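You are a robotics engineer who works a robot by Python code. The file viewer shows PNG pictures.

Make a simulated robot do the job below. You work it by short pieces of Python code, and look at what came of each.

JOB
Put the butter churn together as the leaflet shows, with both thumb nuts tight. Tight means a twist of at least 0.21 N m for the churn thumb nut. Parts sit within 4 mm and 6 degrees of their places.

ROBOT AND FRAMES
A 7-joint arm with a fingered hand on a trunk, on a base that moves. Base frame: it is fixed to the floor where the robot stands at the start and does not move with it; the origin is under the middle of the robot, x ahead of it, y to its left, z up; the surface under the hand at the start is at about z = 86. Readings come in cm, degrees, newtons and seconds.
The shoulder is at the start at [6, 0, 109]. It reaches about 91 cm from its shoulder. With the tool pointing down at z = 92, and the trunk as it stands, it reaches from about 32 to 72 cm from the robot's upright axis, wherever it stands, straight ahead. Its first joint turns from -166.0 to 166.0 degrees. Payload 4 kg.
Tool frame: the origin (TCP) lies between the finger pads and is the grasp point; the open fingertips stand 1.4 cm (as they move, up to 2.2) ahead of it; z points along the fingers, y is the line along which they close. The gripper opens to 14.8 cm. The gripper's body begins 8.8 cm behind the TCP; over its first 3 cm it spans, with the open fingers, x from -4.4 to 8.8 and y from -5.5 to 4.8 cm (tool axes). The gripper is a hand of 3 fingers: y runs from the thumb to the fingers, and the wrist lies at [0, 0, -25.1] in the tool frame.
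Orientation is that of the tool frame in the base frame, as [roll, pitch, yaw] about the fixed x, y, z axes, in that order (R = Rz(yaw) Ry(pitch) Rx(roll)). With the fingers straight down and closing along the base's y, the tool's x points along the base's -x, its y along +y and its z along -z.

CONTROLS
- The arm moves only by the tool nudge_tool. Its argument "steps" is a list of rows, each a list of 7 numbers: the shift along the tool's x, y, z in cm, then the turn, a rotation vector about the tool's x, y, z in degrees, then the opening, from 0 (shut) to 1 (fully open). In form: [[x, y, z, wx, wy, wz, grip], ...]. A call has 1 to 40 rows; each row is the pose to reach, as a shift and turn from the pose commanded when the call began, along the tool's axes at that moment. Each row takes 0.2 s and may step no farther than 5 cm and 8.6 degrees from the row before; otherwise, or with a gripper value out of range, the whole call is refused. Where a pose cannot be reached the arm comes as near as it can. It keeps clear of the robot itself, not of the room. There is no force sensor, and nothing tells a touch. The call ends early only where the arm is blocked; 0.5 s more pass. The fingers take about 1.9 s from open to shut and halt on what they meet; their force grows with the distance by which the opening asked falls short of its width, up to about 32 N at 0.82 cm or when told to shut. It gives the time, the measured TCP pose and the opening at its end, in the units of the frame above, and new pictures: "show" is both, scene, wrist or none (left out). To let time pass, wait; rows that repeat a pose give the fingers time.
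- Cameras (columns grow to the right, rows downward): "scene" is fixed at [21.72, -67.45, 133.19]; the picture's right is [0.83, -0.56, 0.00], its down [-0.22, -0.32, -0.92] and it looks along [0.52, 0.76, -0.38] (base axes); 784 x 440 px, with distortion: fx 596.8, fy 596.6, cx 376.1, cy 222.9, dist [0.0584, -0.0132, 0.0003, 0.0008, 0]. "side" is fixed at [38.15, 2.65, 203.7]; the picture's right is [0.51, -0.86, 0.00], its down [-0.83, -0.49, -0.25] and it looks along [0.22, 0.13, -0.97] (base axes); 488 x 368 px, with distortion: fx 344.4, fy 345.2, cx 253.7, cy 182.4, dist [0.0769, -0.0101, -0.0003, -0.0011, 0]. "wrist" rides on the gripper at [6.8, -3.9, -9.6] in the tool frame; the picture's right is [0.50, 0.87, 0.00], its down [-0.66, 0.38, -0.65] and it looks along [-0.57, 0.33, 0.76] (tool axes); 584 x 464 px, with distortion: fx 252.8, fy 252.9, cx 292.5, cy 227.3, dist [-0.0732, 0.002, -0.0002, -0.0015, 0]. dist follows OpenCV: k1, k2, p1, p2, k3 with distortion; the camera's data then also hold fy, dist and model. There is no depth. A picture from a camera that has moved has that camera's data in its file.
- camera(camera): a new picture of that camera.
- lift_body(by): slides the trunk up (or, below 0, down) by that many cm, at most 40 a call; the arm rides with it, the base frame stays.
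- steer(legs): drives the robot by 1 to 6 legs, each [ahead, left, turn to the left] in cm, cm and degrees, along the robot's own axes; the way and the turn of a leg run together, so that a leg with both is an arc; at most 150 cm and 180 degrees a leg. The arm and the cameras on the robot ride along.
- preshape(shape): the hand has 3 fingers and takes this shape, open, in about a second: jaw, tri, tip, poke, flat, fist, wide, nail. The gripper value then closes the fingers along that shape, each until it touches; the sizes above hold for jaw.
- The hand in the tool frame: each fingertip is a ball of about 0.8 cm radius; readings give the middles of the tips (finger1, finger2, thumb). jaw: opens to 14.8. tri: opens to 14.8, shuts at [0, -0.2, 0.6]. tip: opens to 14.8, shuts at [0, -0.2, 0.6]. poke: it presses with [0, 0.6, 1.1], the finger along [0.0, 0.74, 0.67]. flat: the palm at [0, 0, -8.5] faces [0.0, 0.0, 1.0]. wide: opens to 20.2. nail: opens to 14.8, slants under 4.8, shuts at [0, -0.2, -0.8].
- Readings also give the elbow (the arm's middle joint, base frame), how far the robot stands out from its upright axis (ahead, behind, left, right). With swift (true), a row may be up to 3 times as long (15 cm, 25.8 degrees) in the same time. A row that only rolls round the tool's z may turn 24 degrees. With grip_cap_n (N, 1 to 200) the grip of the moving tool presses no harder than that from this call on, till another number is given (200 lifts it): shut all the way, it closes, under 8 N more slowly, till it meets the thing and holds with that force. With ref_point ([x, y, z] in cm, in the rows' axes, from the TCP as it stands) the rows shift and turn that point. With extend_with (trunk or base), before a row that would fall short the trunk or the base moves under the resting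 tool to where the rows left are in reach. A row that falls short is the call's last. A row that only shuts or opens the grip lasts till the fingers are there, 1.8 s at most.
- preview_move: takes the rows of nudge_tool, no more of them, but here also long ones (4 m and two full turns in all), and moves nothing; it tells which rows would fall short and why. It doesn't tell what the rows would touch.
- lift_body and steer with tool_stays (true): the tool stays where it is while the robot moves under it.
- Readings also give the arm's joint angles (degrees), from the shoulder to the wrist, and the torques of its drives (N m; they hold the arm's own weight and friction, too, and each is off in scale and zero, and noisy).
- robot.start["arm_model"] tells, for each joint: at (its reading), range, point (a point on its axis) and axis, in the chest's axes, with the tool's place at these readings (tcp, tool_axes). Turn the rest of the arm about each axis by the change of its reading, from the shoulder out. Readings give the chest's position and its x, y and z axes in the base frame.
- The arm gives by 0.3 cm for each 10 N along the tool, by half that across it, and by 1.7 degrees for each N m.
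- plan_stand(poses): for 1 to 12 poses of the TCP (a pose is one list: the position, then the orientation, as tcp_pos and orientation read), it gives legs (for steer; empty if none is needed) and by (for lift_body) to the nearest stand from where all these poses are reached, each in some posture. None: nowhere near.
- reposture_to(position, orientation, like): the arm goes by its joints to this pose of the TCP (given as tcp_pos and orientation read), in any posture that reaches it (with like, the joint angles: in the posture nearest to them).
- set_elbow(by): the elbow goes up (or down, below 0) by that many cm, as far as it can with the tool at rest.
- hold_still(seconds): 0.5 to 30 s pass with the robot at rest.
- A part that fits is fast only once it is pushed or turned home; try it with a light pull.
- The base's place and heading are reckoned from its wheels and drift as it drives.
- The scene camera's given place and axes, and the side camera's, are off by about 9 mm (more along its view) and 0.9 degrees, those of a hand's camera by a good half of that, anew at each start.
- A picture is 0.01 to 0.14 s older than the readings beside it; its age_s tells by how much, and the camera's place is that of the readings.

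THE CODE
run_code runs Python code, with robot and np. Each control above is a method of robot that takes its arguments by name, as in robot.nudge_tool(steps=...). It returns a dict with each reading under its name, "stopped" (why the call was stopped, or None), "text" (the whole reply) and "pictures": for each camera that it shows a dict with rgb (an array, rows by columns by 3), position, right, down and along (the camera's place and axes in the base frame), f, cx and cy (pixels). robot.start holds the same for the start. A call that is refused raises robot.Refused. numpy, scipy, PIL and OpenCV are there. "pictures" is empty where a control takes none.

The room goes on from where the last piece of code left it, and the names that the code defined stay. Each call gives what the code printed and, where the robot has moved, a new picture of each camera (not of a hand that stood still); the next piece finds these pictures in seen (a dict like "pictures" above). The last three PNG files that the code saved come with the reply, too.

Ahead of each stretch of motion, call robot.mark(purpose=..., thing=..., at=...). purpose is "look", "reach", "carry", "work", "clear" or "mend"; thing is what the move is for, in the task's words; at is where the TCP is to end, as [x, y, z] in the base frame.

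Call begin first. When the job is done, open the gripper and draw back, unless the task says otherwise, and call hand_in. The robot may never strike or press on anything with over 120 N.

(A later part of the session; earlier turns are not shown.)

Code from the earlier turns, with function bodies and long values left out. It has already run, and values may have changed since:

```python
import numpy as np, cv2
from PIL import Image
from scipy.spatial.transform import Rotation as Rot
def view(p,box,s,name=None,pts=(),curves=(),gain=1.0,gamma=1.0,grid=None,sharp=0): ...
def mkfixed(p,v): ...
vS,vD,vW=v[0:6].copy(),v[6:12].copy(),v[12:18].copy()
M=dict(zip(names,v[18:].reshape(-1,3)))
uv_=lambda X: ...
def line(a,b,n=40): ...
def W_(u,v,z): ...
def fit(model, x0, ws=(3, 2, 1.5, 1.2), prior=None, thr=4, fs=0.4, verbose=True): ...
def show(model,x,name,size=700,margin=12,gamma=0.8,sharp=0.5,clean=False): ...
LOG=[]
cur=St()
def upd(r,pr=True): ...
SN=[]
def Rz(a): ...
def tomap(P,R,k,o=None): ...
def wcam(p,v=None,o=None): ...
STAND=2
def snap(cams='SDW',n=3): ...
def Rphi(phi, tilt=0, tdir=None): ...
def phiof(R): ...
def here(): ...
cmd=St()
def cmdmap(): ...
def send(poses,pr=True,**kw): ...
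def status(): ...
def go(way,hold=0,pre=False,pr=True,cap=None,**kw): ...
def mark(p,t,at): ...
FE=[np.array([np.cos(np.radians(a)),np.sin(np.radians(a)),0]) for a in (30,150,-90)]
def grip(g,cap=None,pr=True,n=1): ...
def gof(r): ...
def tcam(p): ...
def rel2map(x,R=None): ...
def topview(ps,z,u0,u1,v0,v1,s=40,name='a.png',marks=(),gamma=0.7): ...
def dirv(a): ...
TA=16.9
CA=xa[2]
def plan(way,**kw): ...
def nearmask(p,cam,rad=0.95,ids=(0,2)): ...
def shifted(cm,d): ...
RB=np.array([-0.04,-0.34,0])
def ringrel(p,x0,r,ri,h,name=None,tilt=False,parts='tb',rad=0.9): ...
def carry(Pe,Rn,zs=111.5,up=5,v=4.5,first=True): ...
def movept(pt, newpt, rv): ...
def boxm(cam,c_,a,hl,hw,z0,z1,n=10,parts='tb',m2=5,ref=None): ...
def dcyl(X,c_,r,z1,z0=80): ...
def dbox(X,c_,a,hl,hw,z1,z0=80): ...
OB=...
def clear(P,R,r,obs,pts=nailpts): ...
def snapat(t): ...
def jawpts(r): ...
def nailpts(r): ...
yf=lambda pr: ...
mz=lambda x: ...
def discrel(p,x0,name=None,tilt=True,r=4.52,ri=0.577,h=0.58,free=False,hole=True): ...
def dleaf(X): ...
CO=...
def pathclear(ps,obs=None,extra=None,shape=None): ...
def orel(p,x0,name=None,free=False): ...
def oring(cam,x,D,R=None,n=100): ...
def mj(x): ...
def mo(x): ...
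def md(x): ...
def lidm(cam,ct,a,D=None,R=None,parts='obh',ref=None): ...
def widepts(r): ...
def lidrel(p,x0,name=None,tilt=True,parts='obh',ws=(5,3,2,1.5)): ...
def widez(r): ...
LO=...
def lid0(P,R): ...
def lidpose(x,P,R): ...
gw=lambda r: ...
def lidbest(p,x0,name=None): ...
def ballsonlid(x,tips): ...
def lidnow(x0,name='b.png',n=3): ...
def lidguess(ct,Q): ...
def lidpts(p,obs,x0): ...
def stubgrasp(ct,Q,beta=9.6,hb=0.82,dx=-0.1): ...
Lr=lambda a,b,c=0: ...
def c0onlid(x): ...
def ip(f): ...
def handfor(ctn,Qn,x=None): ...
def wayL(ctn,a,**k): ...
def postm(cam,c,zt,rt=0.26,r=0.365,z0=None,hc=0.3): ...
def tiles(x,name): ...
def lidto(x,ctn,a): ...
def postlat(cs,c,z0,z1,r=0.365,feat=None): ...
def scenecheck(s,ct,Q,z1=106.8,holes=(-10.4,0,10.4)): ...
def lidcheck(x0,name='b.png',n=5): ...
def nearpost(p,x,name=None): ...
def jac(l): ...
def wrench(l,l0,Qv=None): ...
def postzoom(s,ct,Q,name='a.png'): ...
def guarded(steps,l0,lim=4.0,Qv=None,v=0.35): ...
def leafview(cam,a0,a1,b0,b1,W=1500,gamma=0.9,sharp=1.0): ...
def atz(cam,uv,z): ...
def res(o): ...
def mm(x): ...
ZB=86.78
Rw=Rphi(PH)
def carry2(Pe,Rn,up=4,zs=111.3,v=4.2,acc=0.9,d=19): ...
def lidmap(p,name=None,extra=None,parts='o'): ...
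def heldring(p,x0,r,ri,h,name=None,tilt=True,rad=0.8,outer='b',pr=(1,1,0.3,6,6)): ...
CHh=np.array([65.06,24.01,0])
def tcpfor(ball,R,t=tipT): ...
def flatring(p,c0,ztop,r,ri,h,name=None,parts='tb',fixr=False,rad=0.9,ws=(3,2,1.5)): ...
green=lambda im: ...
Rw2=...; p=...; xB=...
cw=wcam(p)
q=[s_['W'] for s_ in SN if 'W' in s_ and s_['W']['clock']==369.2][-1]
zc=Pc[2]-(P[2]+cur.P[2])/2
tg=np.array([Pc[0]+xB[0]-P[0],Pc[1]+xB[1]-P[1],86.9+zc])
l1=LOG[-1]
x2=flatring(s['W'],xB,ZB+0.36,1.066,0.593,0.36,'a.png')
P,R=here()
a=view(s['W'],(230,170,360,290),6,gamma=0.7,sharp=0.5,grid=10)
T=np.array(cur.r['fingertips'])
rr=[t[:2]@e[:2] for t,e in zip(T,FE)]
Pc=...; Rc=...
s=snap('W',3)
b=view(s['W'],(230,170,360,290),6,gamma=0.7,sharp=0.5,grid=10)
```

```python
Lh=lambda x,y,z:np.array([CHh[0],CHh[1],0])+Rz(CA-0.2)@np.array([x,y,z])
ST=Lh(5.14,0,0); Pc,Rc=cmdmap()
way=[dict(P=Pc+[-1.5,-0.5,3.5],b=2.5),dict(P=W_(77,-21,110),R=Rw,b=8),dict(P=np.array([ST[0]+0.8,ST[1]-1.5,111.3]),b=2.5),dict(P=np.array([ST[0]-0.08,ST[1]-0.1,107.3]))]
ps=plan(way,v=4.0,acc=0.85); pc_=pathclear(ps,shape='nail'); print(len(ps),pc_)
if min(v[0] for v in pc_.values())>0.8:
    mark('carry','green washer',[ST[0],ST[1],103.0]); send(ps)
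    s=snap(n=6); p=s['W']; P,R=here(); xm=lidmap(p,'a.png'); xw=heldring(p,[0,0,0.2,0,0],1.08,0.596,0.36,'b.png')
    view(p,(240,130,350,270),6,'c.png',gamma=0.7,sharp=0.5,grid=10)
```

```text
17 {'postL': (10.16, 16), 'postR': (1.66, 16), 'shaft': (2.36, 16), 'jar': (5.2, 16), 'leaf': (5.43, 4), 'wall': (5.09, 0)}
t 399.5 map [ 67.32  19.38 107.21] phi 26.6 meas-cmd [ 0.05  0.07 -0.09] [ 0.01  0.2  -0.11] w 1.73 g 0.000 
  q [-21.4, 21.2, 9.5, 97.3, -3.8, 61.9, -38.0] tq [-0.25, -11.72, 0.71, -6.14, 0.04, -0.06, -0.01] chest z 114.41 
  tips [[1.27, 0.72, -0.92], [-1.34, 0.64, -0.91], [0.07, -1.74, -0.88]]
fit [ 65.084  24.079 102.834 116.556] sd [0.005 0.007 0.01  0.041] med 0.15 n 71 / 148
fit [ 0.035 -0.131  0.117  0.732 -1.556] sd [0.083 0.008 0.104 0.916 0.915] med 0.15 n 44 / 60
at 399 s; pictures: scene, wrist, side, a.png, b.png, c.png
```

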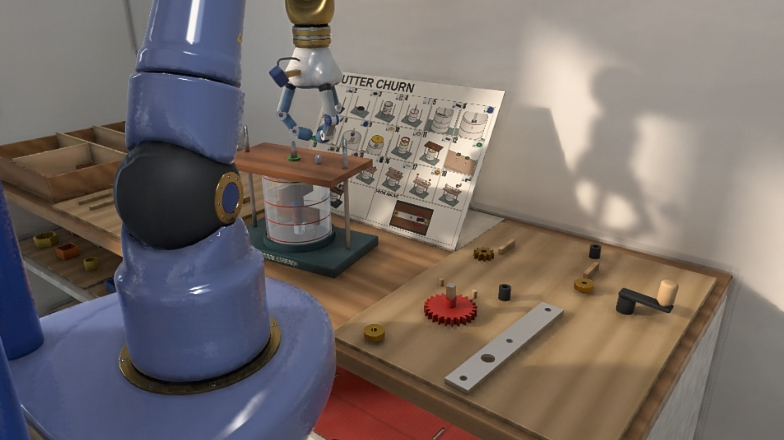

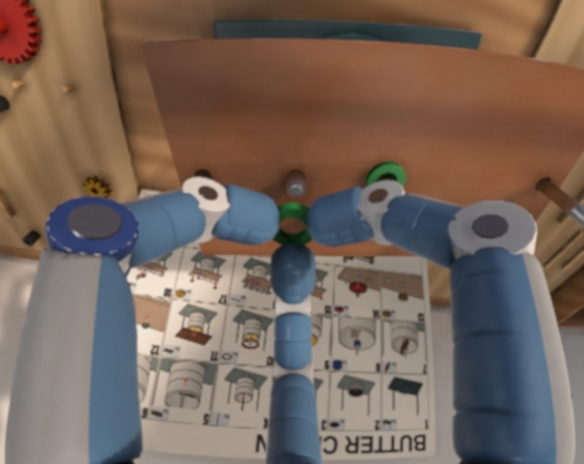

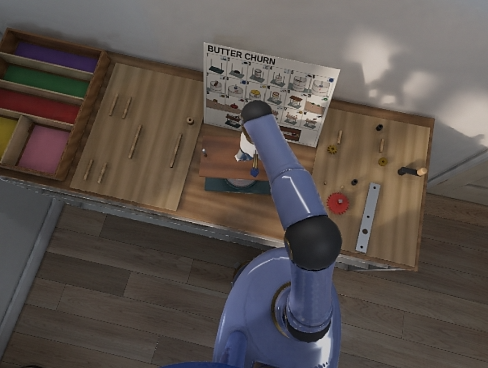

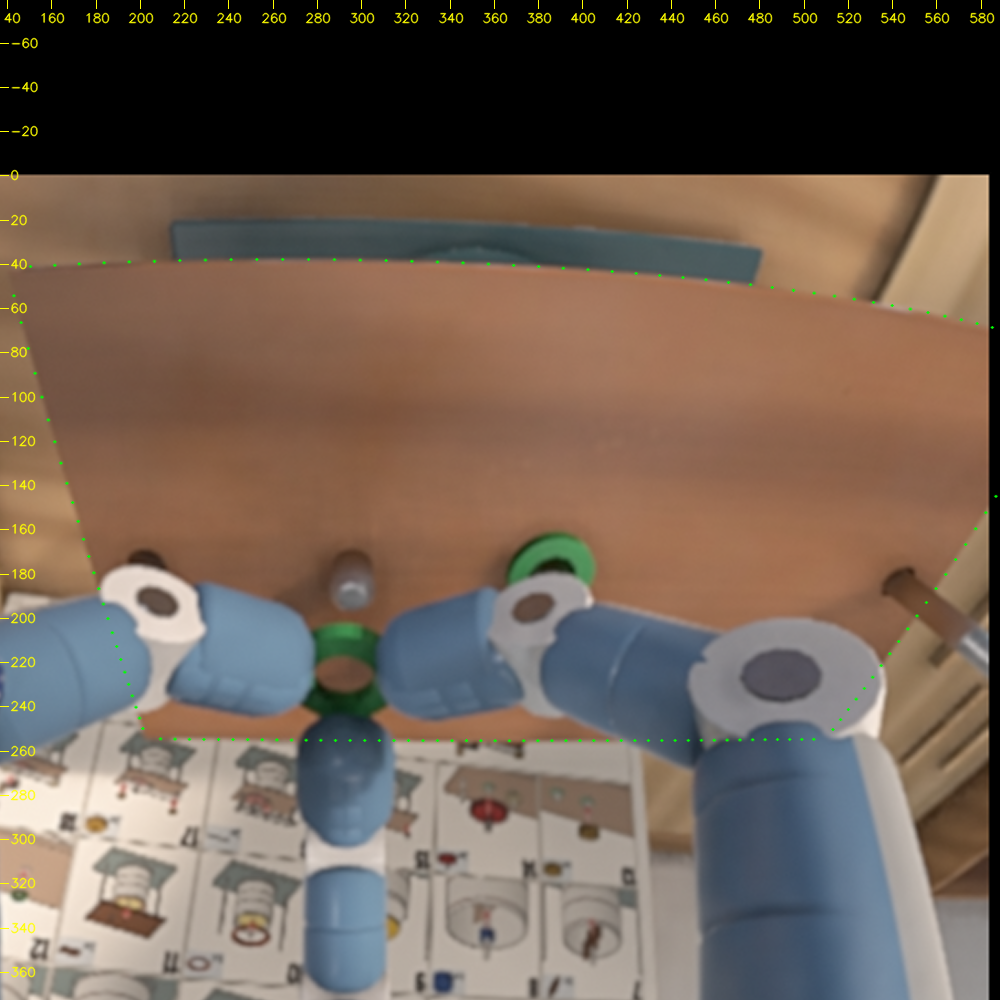

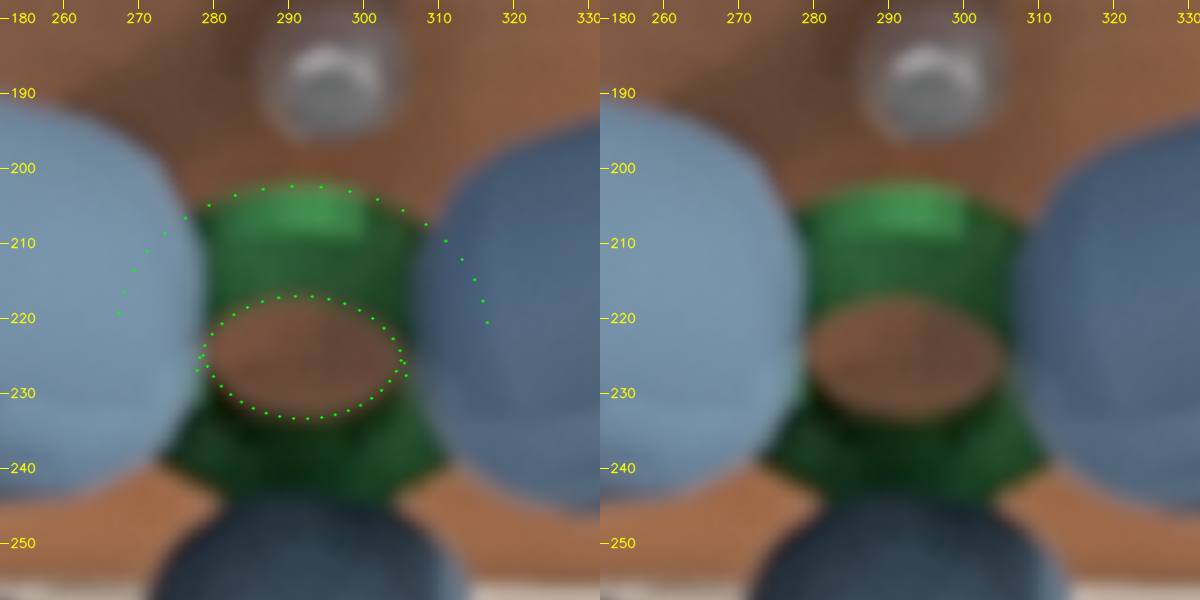

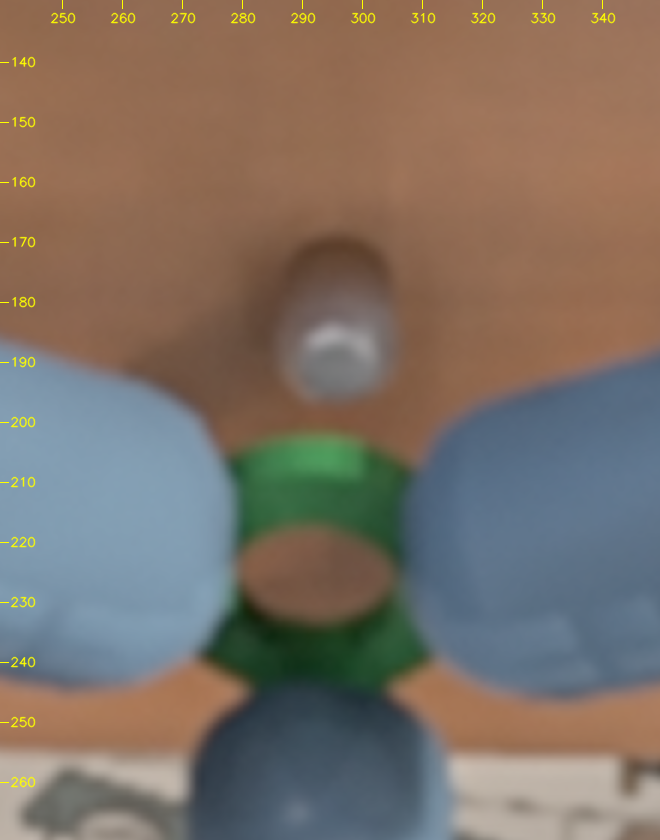

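```python
cw=wcam(p); stb=np.array([xm[0],xm[1],xm[2]])-5.14*dirv(xm[3]); print(cw.proj(stb+[0,0,1.53]),cw.proj(stb-0.49*dirv(phiof(R))))
Wc=P+rel2map(xw[:3],R); d=stb-Wc; d[2]=0; print(d)
Pc,Rc=cmdmap(); l1=LOG[-1]; tg=Pc+d; tg[2]=Pc[2]-(P[2]-xm[2]-0.28)
mark('carry','green washer',tg)
go([dict(P=np.array([tg[0],tg[1],tg[2]+2.5]),b=0.6),dict(P=tg,v=0.6)],v=1.0,acc=0.5); print(*wrench(LOG[-1],l1))
s=snap('SW',4); p=s['W']; P,R=here(); xm=lidmap(p); print(P[2]-xm[2])
a=view(p,(250,170,340,280),7,gamma=0.6,sharp=0.5,grid=10); b=view(s['S'],(285,130,340,180),15.4,gamma=0.7,sharp=0.6,grid=10); Image.fromarray(np.hstack([a,b[:770]])).save('a.png')
```

```text
[296.131 190.536] [295.919 168.157]
[-0.075  0.217  0.   ]
t 401.9 map [ 67.2   19.56 103.11] phi 26.6 meas-cmd [ 0.    0.04 -0.03] [ 0.11  0.19 -0.11] w 1.66 g 0.000 
  q [-21.8, 24.2, 9.4, 100.7, -4.5, 55.5, -37.1] tq [-0.39, -13.05, 0.78, -5.93, 0.08, 0.1, -0.03] chest z 114.41 
  tips [[1.27, 0.72, -0.92], [-1.34, 0.64, -0.91], [-0.02, -1.59, -0.84]]
[ 1.5  1.3 -1.7] [-0.22  0.2  -0.02]
fit [ 64.967  24.049 102.898 116.381] sd [0.006 0.009 0.008 0.048] med 0.16 n 68 / 148
0.2751324016297758
at 402 s; pictures: scene, wrist, side, a.png
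```

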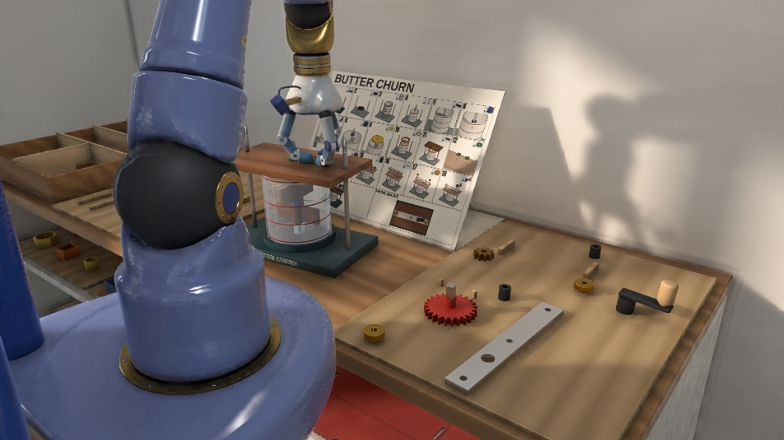

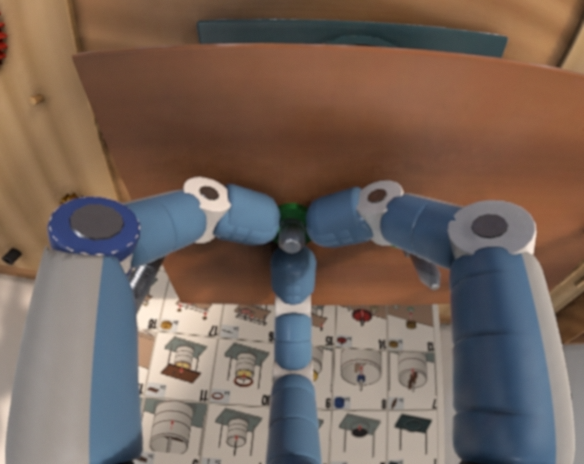

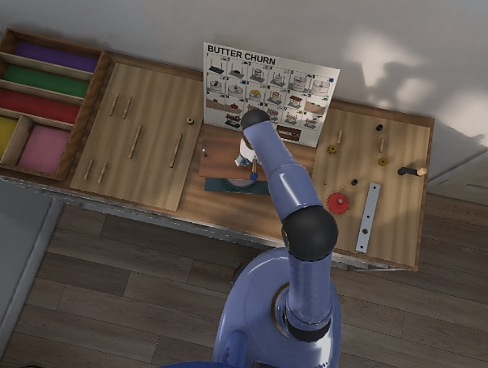

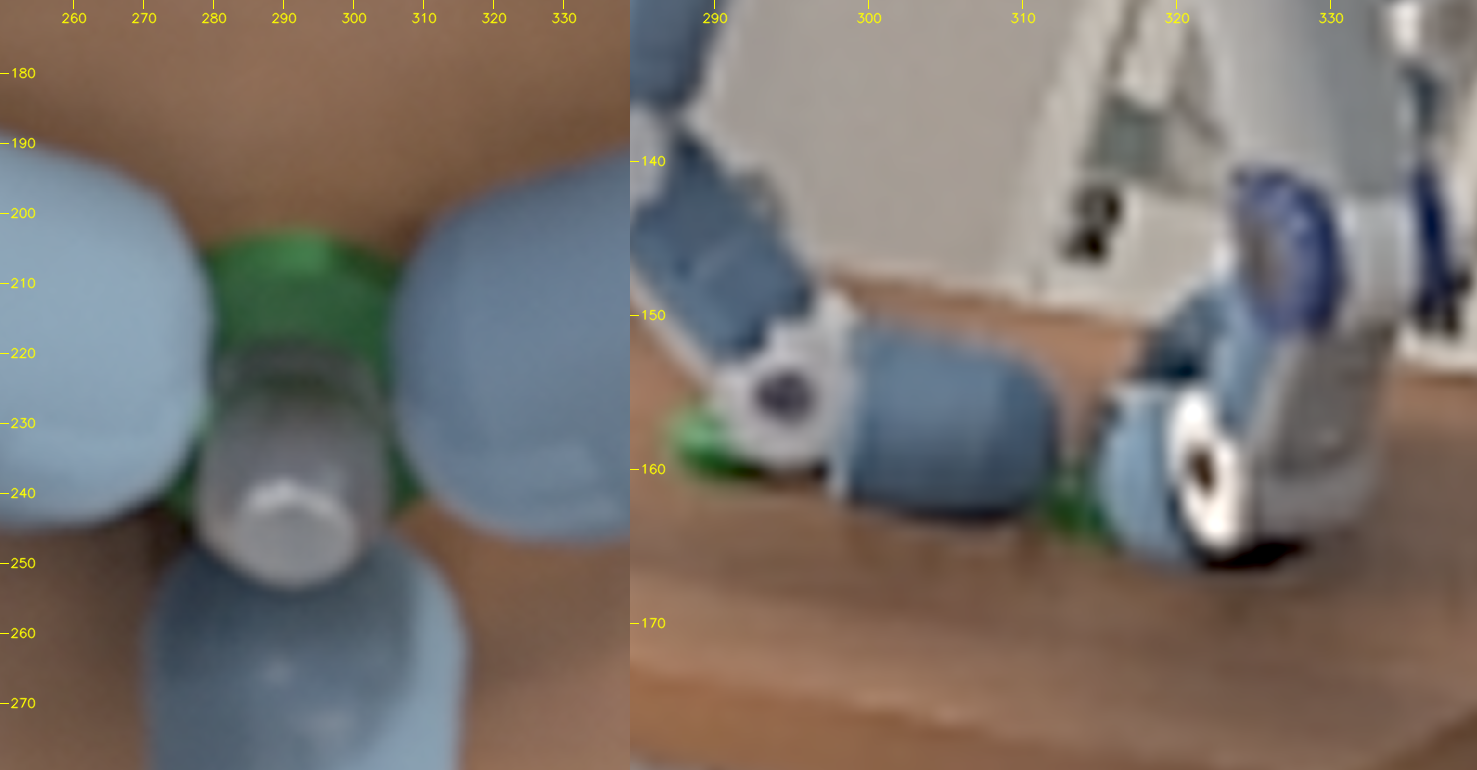

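```python
def gearpts(c,a,N,rt,rr,R=None,wt=0.16,wr=0.62,n=4):
    # tooth flanks as curves: half widths wt at the tip and wr at the root are parts of the half pitch
    R=np.eye(3) if R is None else R; o=[]; hp_=np.pi/N
    for k in range(N):
        t0=np.radians(a)+2*np.pi*k/N
        for sg in (-1,1):
            f=np.linspace(0.18,0.88,n); r=rr+(rt-rr)*f; w=(wr+(wt-wr)*f**1.6)*hp_*(rr+rt)/2/r
            o.append(np.array(c)+np.c_[r*np.cos(t0+sg*w),r*np.sin(t0+sg*w),0*r]@R.T)
    return o
def sqm(c,a,h,R=None,n=5):
    R=np.eye(3) if R is None else R
    return [np.array(c)+line(Rz(a+90*k)@[h,-h*0.7,0],Rz(a+90*k)@[h,h*0.7,0],n)@R.T for k in range(4)]
getW=lambda t:[s_['W'] for s_ in SN if 'W' in s_ and s_['W']['clock']==t][-1]
q=getW(390.5); q.pop('mask',None); c=wcam(q)
tips=[(521.5,105.5),(545,99.5),(560.5,110),(562,131),(551,153),(529,169.5),(507,175),(491,170),(486,153),(497,125)]
X=np.array([atz(c,uv,88.0) for uv in tips]); c0=X.mean(0); print(c0,np.round(np.linalg.norm(X-c0,axis=1),2),np.round(np.degrees(np.arctan2(*(X-c0).T[1::-1])),1))
Sq=np.array([atz(c,uv,88.0) for uv in [(522.5,131),(539.5,132),(530,150.5),(513,149.5)]]); print(Sq.mean(0),np.round(np.linalg.norm(Sq-Sq.mean(0),axis=1),2),np.round(np.degrees(np.arctan2(*(Sq-Sq.mean(0)).T[1::-1])),1))
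topview([wcam(getW(t)) for t in (384.8,390.5,395.7)],88.0,82.3,87.3,-28.2,-23.2,s=120,name='a.png')
topview([wcam(getW(t)) for t in (364.4,)]+[mkfixed(SN[-1]['S'],vS)],88.0,61.5,71,-35.5,-26,s=85,name='b.png')
```

```text
[88.793  0.114 88.   ] [1.71 1.72 1.69 1.69 1.75 1.69 1.68 1.74 1.73 1.78] [ -92.9 -126.7 -162.3  160.9  126.    88.7   52.3   18.9  -15.7  -56.7]
[88.758  0.159 88.   ] [0.6  0.6  0.61 0.61] [ -81.7 -172.6   98.6    6. ]
at 402 s; pictures: a.png, b.png
```

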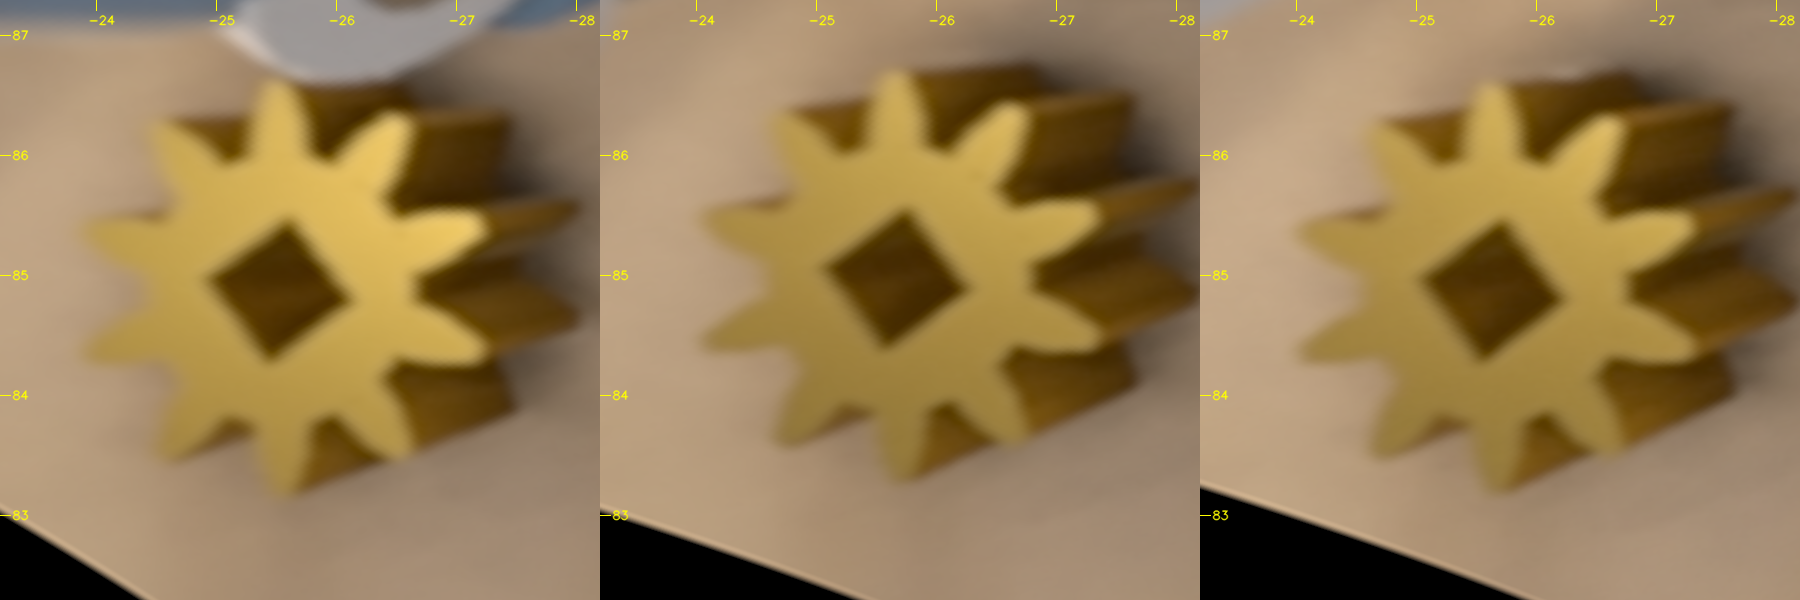

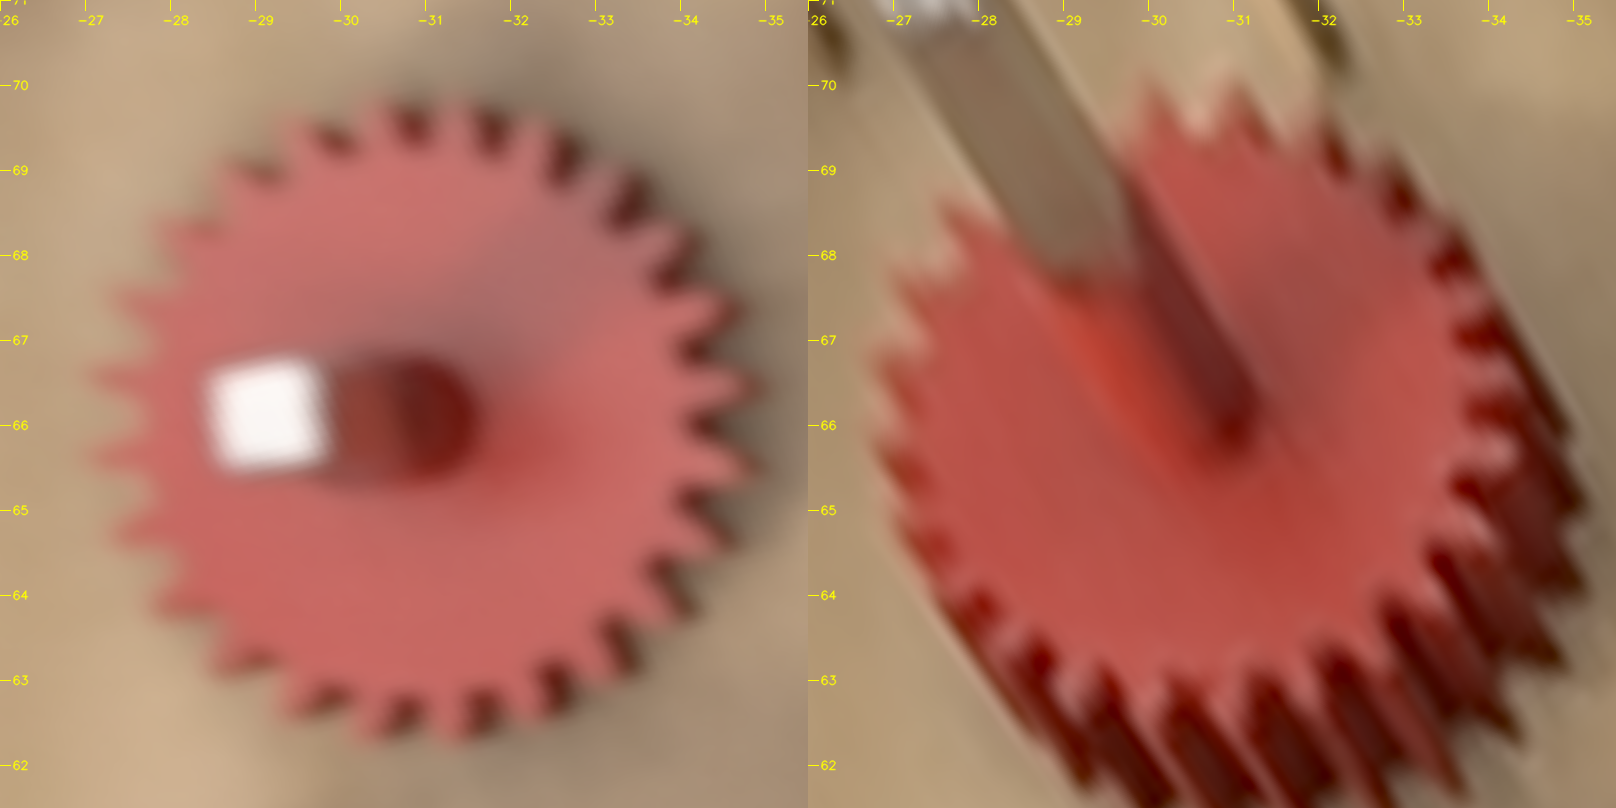

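```python
PN=np.array([88.77,0.14,88.0]); aP=53.0; Rp=Rphi(47.25)
tg=np.array([PN[0],PN[1],ZB+0.08]); print(clear(tg,Rp,2.95,{**OB,'leaf':CO['leaf']}))
Pc,Rc=cmdmap(); mark('clear','green washer',Pc+[0,0,7]); grip(0.21,cap=5,pr=False)
way=[dict(P=Pc+[0,0,7.8],b=2.5),dict(P=W_(74,-19,109),R=Rp,g=0.29,b=8),dict(P=tg+[-1.0,-0.6,8],b=3),dict(P=tg+[0,0,3.6])]
ps=plan(way,v=4.2,acc=0.9); pc_=pathclear(ps,shape='nail'); print(len(ps),pc_)
if min(v[0] for v in pc_.values())>0.6:
    mark('reach','pinion',tg); send(ps)
    s=snap(n=6); p=s['W']; view(p,(240,140,350,250),7,'a.png',gamma=0.7,sharp=0.5,grid=10)
    view(s['S'],(270,130,355,185),12,'b.png',gamma=0.7,sharp=0.6,grid=10)
```

```text
{'stick1': 9.48, 'nutB': 9.16, 'blkB': 12.29, 'stick2': 1.82, 'leaf': 2.36}
16 {'postL': (8.99, 0), 'postR': (1.51, 1), 'shaft': (1.19, 1), 'jar': (1.29, 0), 'leaf': (1.8, 15), 'wall': (12.58, 15)}
t 407.1 map [88.77 -0.08 90.44] phi 47.3 meas-cmd [ 0.   -0.22 -0.02] [-0.07 -0.13  0.02] w 4.19 g 0.290 
  q [4.6, 49.2, 3.1, 81.0, -3.2, 49.7, -91.1] tq [-0.14, -17.85, 0.35, -5.54, -0.01, -0.11, -0.03] chest z 114.32 
  tips [[2.58, 1.56, -0.85], [-2.58, 1.48, -0.82], [0.01, -2.9, -0.71]]
at 407 s; pictures: scene, wrist, side, a.png, b.png
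```

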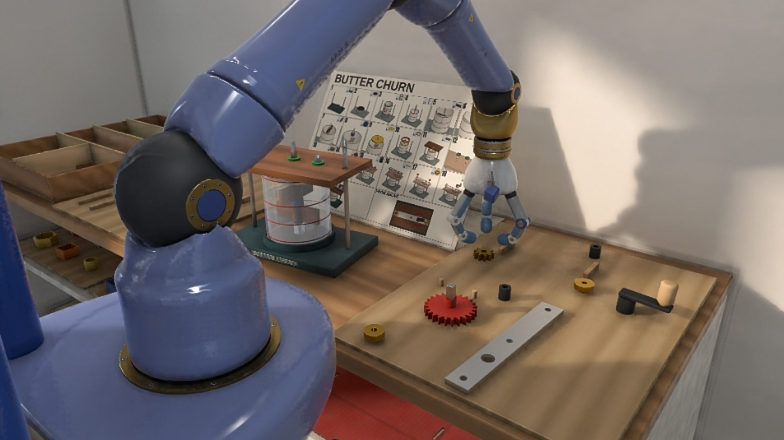

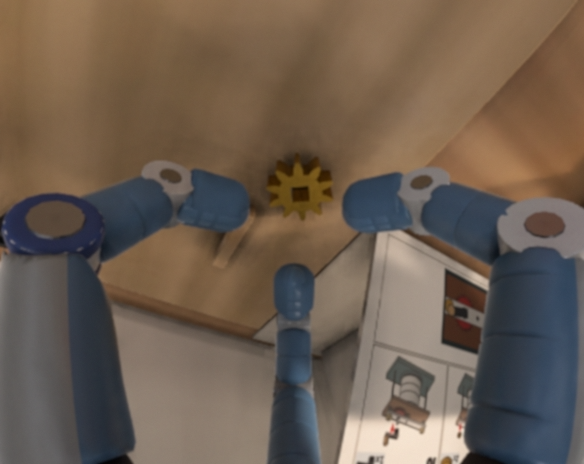

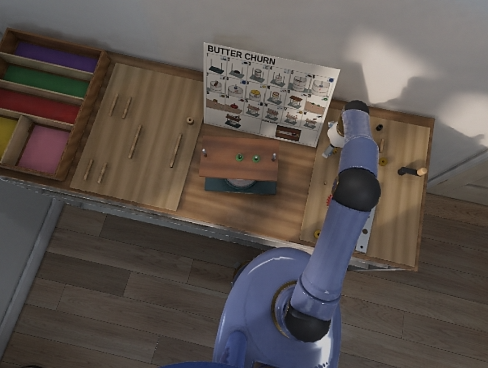

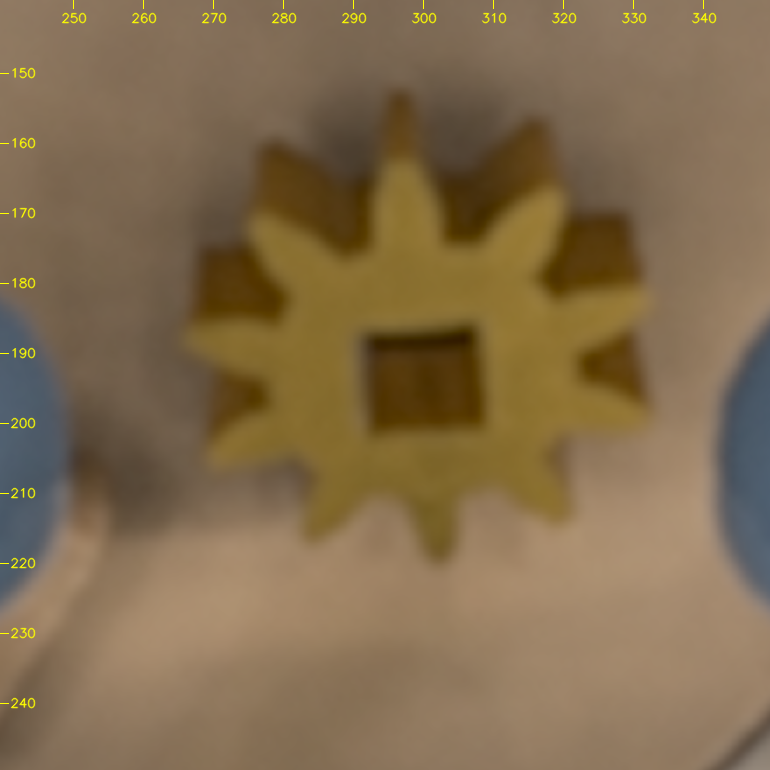

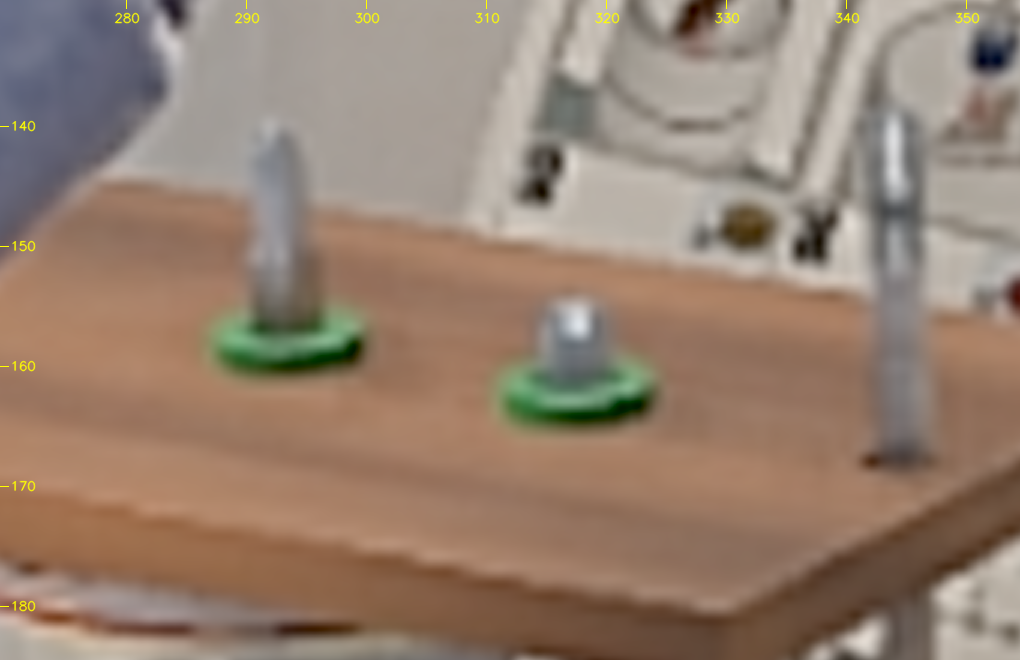

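```python
names='upd status snap getW cams wcam tcam mkfixed here cmdmap cur rebase newstand fixstand Rphi phiof rel2map gof tipsT go plan send torows grip mark movept carry2 guarded wrench clear pathclear fit show view topview tri blob atz cyl arc line sq sqm gearpts nearmask setmask ringm ringrel flatring heldring lidmap bridge postm postlat scenecheck leafview Lh'.split()
print({k:np.round(v,2) for k,v in M.items()}); print(RB)
print(OB.keys() if isinstance(OB,dict) else type(OB), CO.keys() if isinstance(CO,dict) else type(CO), LO.keys() if isinstance(LO,dict) else type(LO))
from PIL import Image
Image.fromarray(p['rgb'].astype(np.uint8)).resize((1168,928),Image.BICUBIC).save('a.png')
```

```text
{'nutA': array([59.48, -9.13, 88.25]), 'blueA': array([ 67.43, -28.25,  88.13]), 'br_h0': array([ 63.05, -23.14,  87.63]), 'br_h1': array([ 68.18, -21.92,  87.64]), 'br_h2': array([ 73.15, -20.75,  87.64]), 'br_h3': array([ 83.34, -18.29,  87.64]), 'redtop': array([ 72.22, -10.  ,  91.44]), 'greenA': array([86.04, -8.7 , 87.25]), 'greenB': array([103.  ,  -0.88,  87.25]), 'pinion': array([88.61,  0.52, 88.03]), 'blueB': array([ 96.5 , -11.37,  88.  ]), 'blkA': array([ 81.48, -11.5 ,  88.83]), 'blkB': array([103.96, -10.2 ,  88.84]), 'nutB': array([ 93.11, -16.71,  88.22]), 'padA': array([ 79.87, -28.98,  89.8 ]), 'padB': array([ 88.1 , -16.22,  89.8 ]), 'postL_b': array([60.7 , 33.63, 88.05]), 'postR_b': array([69.98, 14.76, 88.05]), 'postL_t': array([ 60.72,  33.61, 107.72]), 'postR_t': array([ 69.96,  14.78, 107.75]), 'yel': array([63.18, 74.54, 88.28]), 'lid_h0': array([59.74, 56.01, 88.01]), 'lid_h2': array([69.72, 59.1 , 88.01]), 'lid_h3': array([79.69, 62.22, 88.01]), 'stub': array([64.82, 57.55, 89.46]), 'shaft_t': array([ 72.54,  49.99, 103.99]), 'shaft_f': array([72.51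, 50.  , 88.9 ]), 'mat': array([74.76, 77.39, 87.2 ]), 'ring': array([44.8 , 53.21, 87.81]), 'jartop': array([50.52, 70.34, 99.7 ]), 'jarpin': array([50.54, 70.35, 88.94]), 'leafTL': array([ 88.6 ,  50.21, 112.44]), 'leafTR': array([101.15,  10.47, 112.45]), 'leafBR': array([86.84,  5.85, 86.57]), 'leafBL': array([74.43, 45.8 , 86.58]), 'baseFL': array([53.25, 31.51, 88.04]), 'baseFR': array([64.2 ,  9.74, 88.01]), 'baseBR': array([77.28, 16.28, 88.04]), 'baseBL': array([66.25, 38.3 , 88.02]), 'boardR_FL': array([54.9 , -4.58, 86.75]), 'boardR_BR': array([113.4 , -25.8 ,  86.78]), 'boardL_FR': array([42.36, 36.55, 86.76]), 'boardL_FL': array([31.25, 72.5 , 86.78]), 'boardL_BL': array([78.49, 87.09, 86.85]), 'lid_BL': array([79.18, 68.84, 87.98]), 'lid_BR': array([83.17, 56.49, 87.99]), 'lid_FL': array([56.32, 61.9 , 87.99]), 'lid_FR': array([60.24, 49.56, 88.  ]), 'shaft_in': array([ 65.67,  24.88, 106.32]), 'bridge': array([ 73.16, -20.73,  87.63,  13.43]), 'stick1': array([ 98.41, -13.87,  17.54,   2.49,   0.39,  88.02]), 'holder': array([72.51, 49.8 , 88.85]), 'lid': array([69.72, 59.34, 87.96, 17.19])}
[-0.04 -0.34  0.  ]
dict_keys(['stick1', 'nutB', 'blkB', 'stick2']) dict_keys(['postL', 'postR', 'shaft', 'jar', 'leaf', 'wall']) dict_keys(['holder', 'stL', 'stR', 'stY', 'leaf', 'board'])
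at 407 s; pictures: a.png
```

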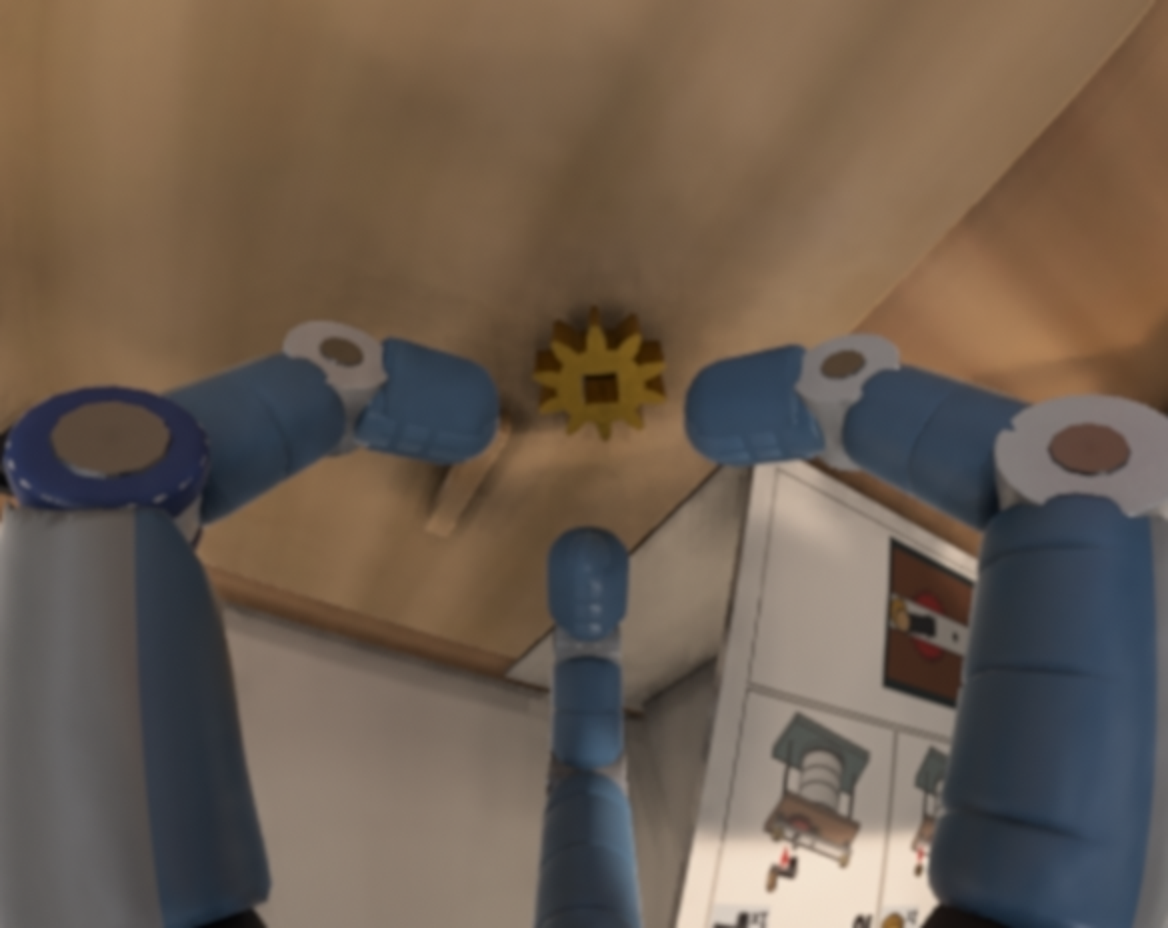

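```python
cw=wcam(p); nearmask(p,tcam(p),0.9); cw.p.pop('g',None)
def pinm(cam,c,a,R=None,rt=1.72,rr=1.12,hs=0.43):
    return [(cam,k) for k in gearpts(c,a,10,rt,rr,R)+sqm(c,a,hs,R)]
c0=atz(cw,(300,194),88.0); print(c0,here()[0])
mm=lambda x:pinm(cw,[x[0],x[1],x[2]],x[3])
x=fit(mm,[c0[0],c0[1],88.0,53],ws=(2,1.5,1.2),thr=3,prior=[1,1,0.05,10])
show(mm,x,'a.png',700,margin=12,clean=True)
print('rel',x[:3]-here()[0], 'cmd',cmdmap()[0])
```

```text
[88.52   0.399 88.   ] [88.729  0.228 90.465]
fit [88.584  0.468 87.835 53.646] sd [0.026 0.031 0.063 0.179] med 0.19 n 95 / 100
rel [-0.145  0.241 -2.63 ] cmd [88.77  0.14 90.46]
at 407 s; pictures: a.png
```

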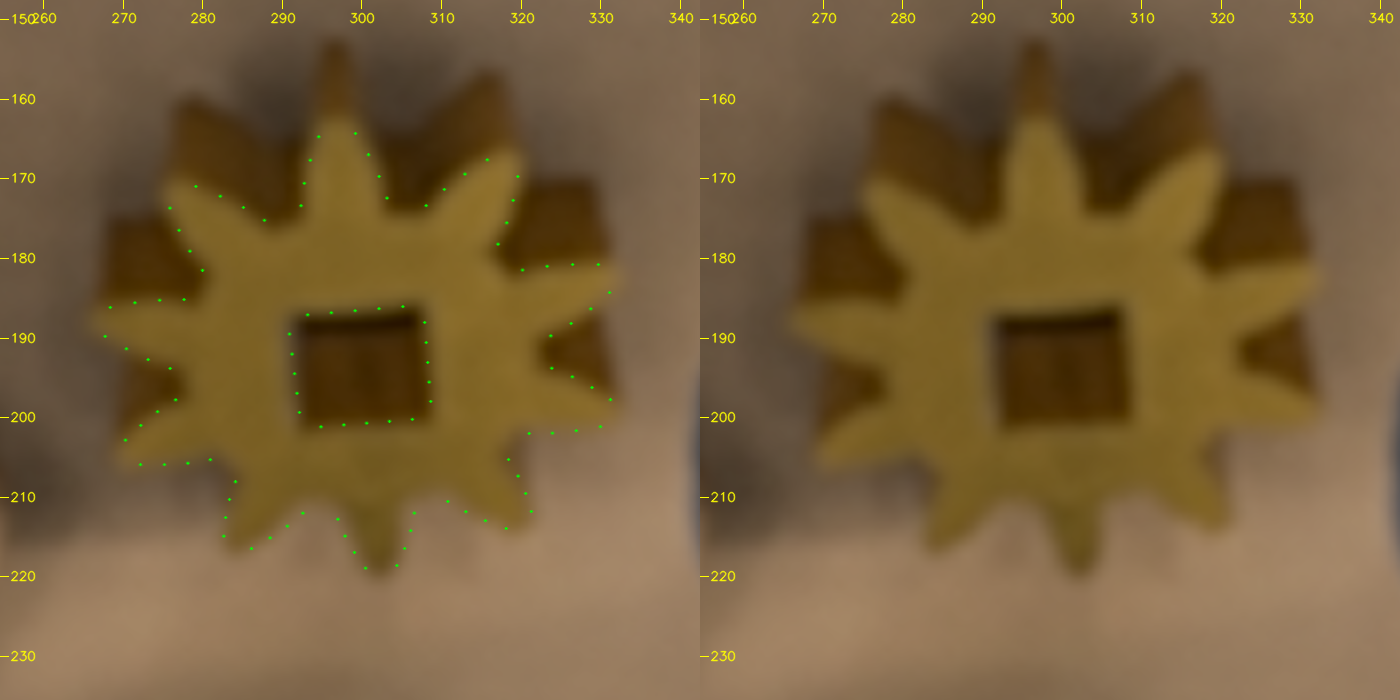

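```python
mm=lambda x:pinm(cw,[x[0],x[1],87.98],x[2],None,1.72*x[3],1.12*x[3],x[4])
x=fit(mm,[c0[0],c0[1],53.6,1,0.43],ws=(2,1.5,1.2),thr=3,prior=[1,1,10,0.1,0.1])
Ph=here()[0]; Pc,Rc=cmdmap()
tgt=np.array([x[0]-0.02,x[1]+0.06,86.87])+(Pc-Ph)*[1,1,0]
Rp=Rphi(x[2]-6)
print(tgt, Pc-Ph)
mark('reach','brass pinion',tgt)
go([dict(P=np.array([tgt[0],tgt[1],88.9]),R=Rp,b=0.8),dict(P=tgt,g=gof(2.85))],v=1.6,acc=0.5)
s=snap('W'); p=s['W']; print(here()[0])
view(p,(200,130,400,330),4,'a.png',gamma=0.8,grid=20);
```

```text
fit [88.524  0.4   53.484  0.982  0.429] sd [0.005 0.005 0.19  0.006 0.006] med 0.22 n 95 / 100
[88.545  0.372 86.87 ] [ 0.041 -0.088 -0.005]
t 408.2 map [88.5   0.28 86.95] phi 47.2 meas-cmd [-0.04 -0.09  0.08] [-0.07 -0.13 -0.31] w 4.19 g 0.277 
  q [4.2, 52.8, 3.1, 81.3, -3.6, 45.9, -90.4] tq [-0.31, -18.5, 0.32, -5.41, 0.01, -0.1, -0.01] chest z 114.32 
  tips [[2.58, 1.56, -0.85], [-2.58, 1.48, -0.82], [0.01, -2.9, -0.71]]
[88.442  0.4   86.983]
at 408 s; pictures: scene, wrist, side, a.png
```

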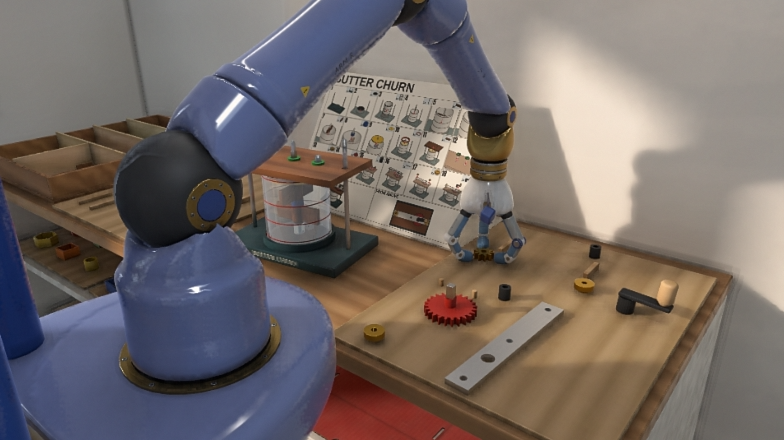

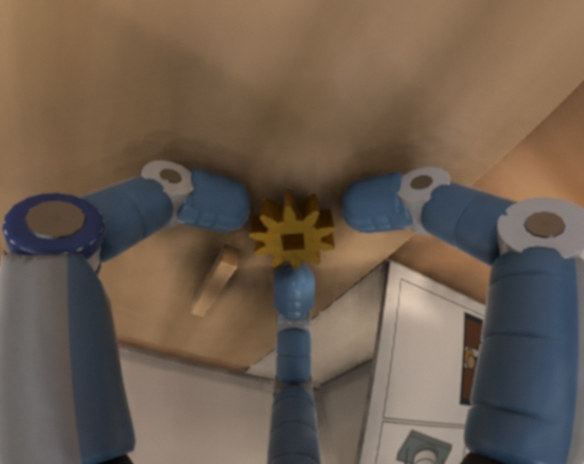

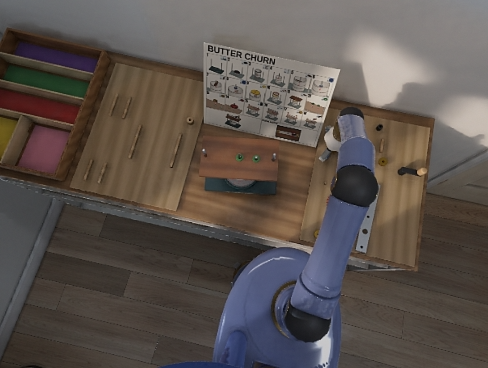

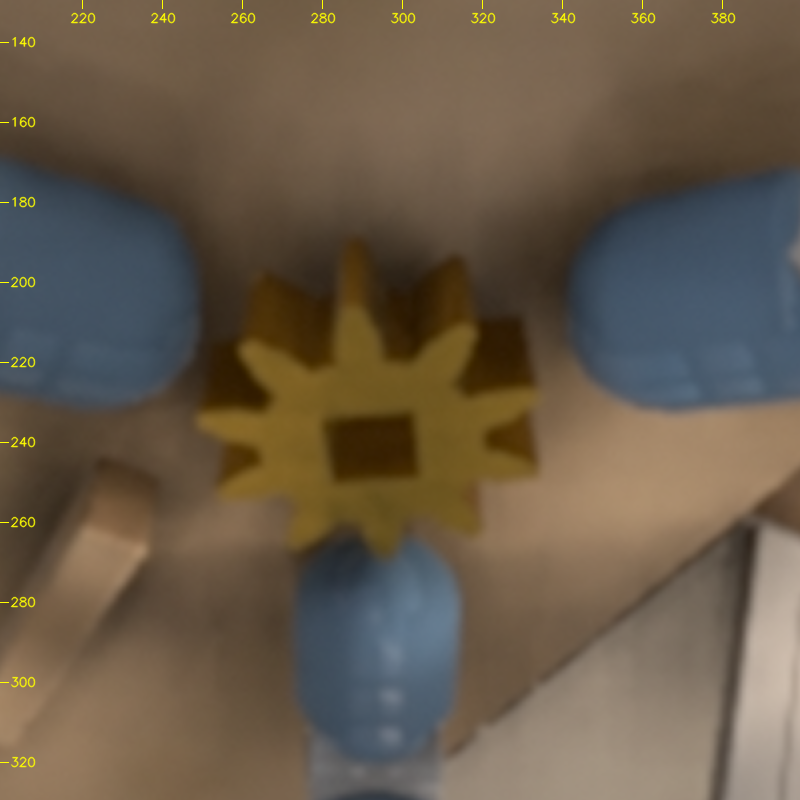

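```python
Pc,Rc=cmdmap()
send([(Pc,Rc,0)]*4,grip_cap_n=8)
s=snap('W'); p=s['W']
tp=np.array(cur.r['fingertips']); print(np.hypot(tp[:,0],tp[:,1]))
ct=tcam(p); nearmask(p,ct,0.85)
def pinrel(p,x0,name=None,tilt=True):
    ct=tcam(p); nearmask(p,ct,0.85)
    def mm(x):
        R=Rot.from_rotvec(np.radians([x[4],x[5],0])).as_matrix()
        return pinm(ct,x[:3],x[3],R,1.69,1.10,0.429)
    x=fit(mm,x0,ws=(3,2,1.5,1.2),thr=3,prior=[1,1,0.5,10]+([5,5] if tilt else [0.01,0.01]))
    if name: show(mm,x,name,700,margin=20,clean=True)
    return x
xr0=pinrel(p,[0,0,1.05,6,0,0],'a.png')
```

```text
t 410.0 map [88.5   0.29 86.92] phi 47.2 meas-cmd [-0.04 -0.08  0.05] [-0.07 -0.13 -0.31] w 3.13 g 0.000 
  q [4.2, 52.8, 3.1, 81.4, -3.6, 45.8, -90.4] tq [-0.3, -18.21, 0.47, -5.77, 0.0, -0.03, -0.03] chest z 114.32 
  tips [[2.04, 1.09, -0.92], [-1.89, 1.04, -0.91], [-0.02, -2.35, -0.9]]
[2.313 2.157 2.35 ]
fit [-0.195 -0.162  1.187  6.706  1.488 -0.702] sd [0.045 0.004 0.047 0.267 0.428 0.472] med 0.24 n 85 / 100
at 410 s; pictures: scene, wrist, side, a.png
```

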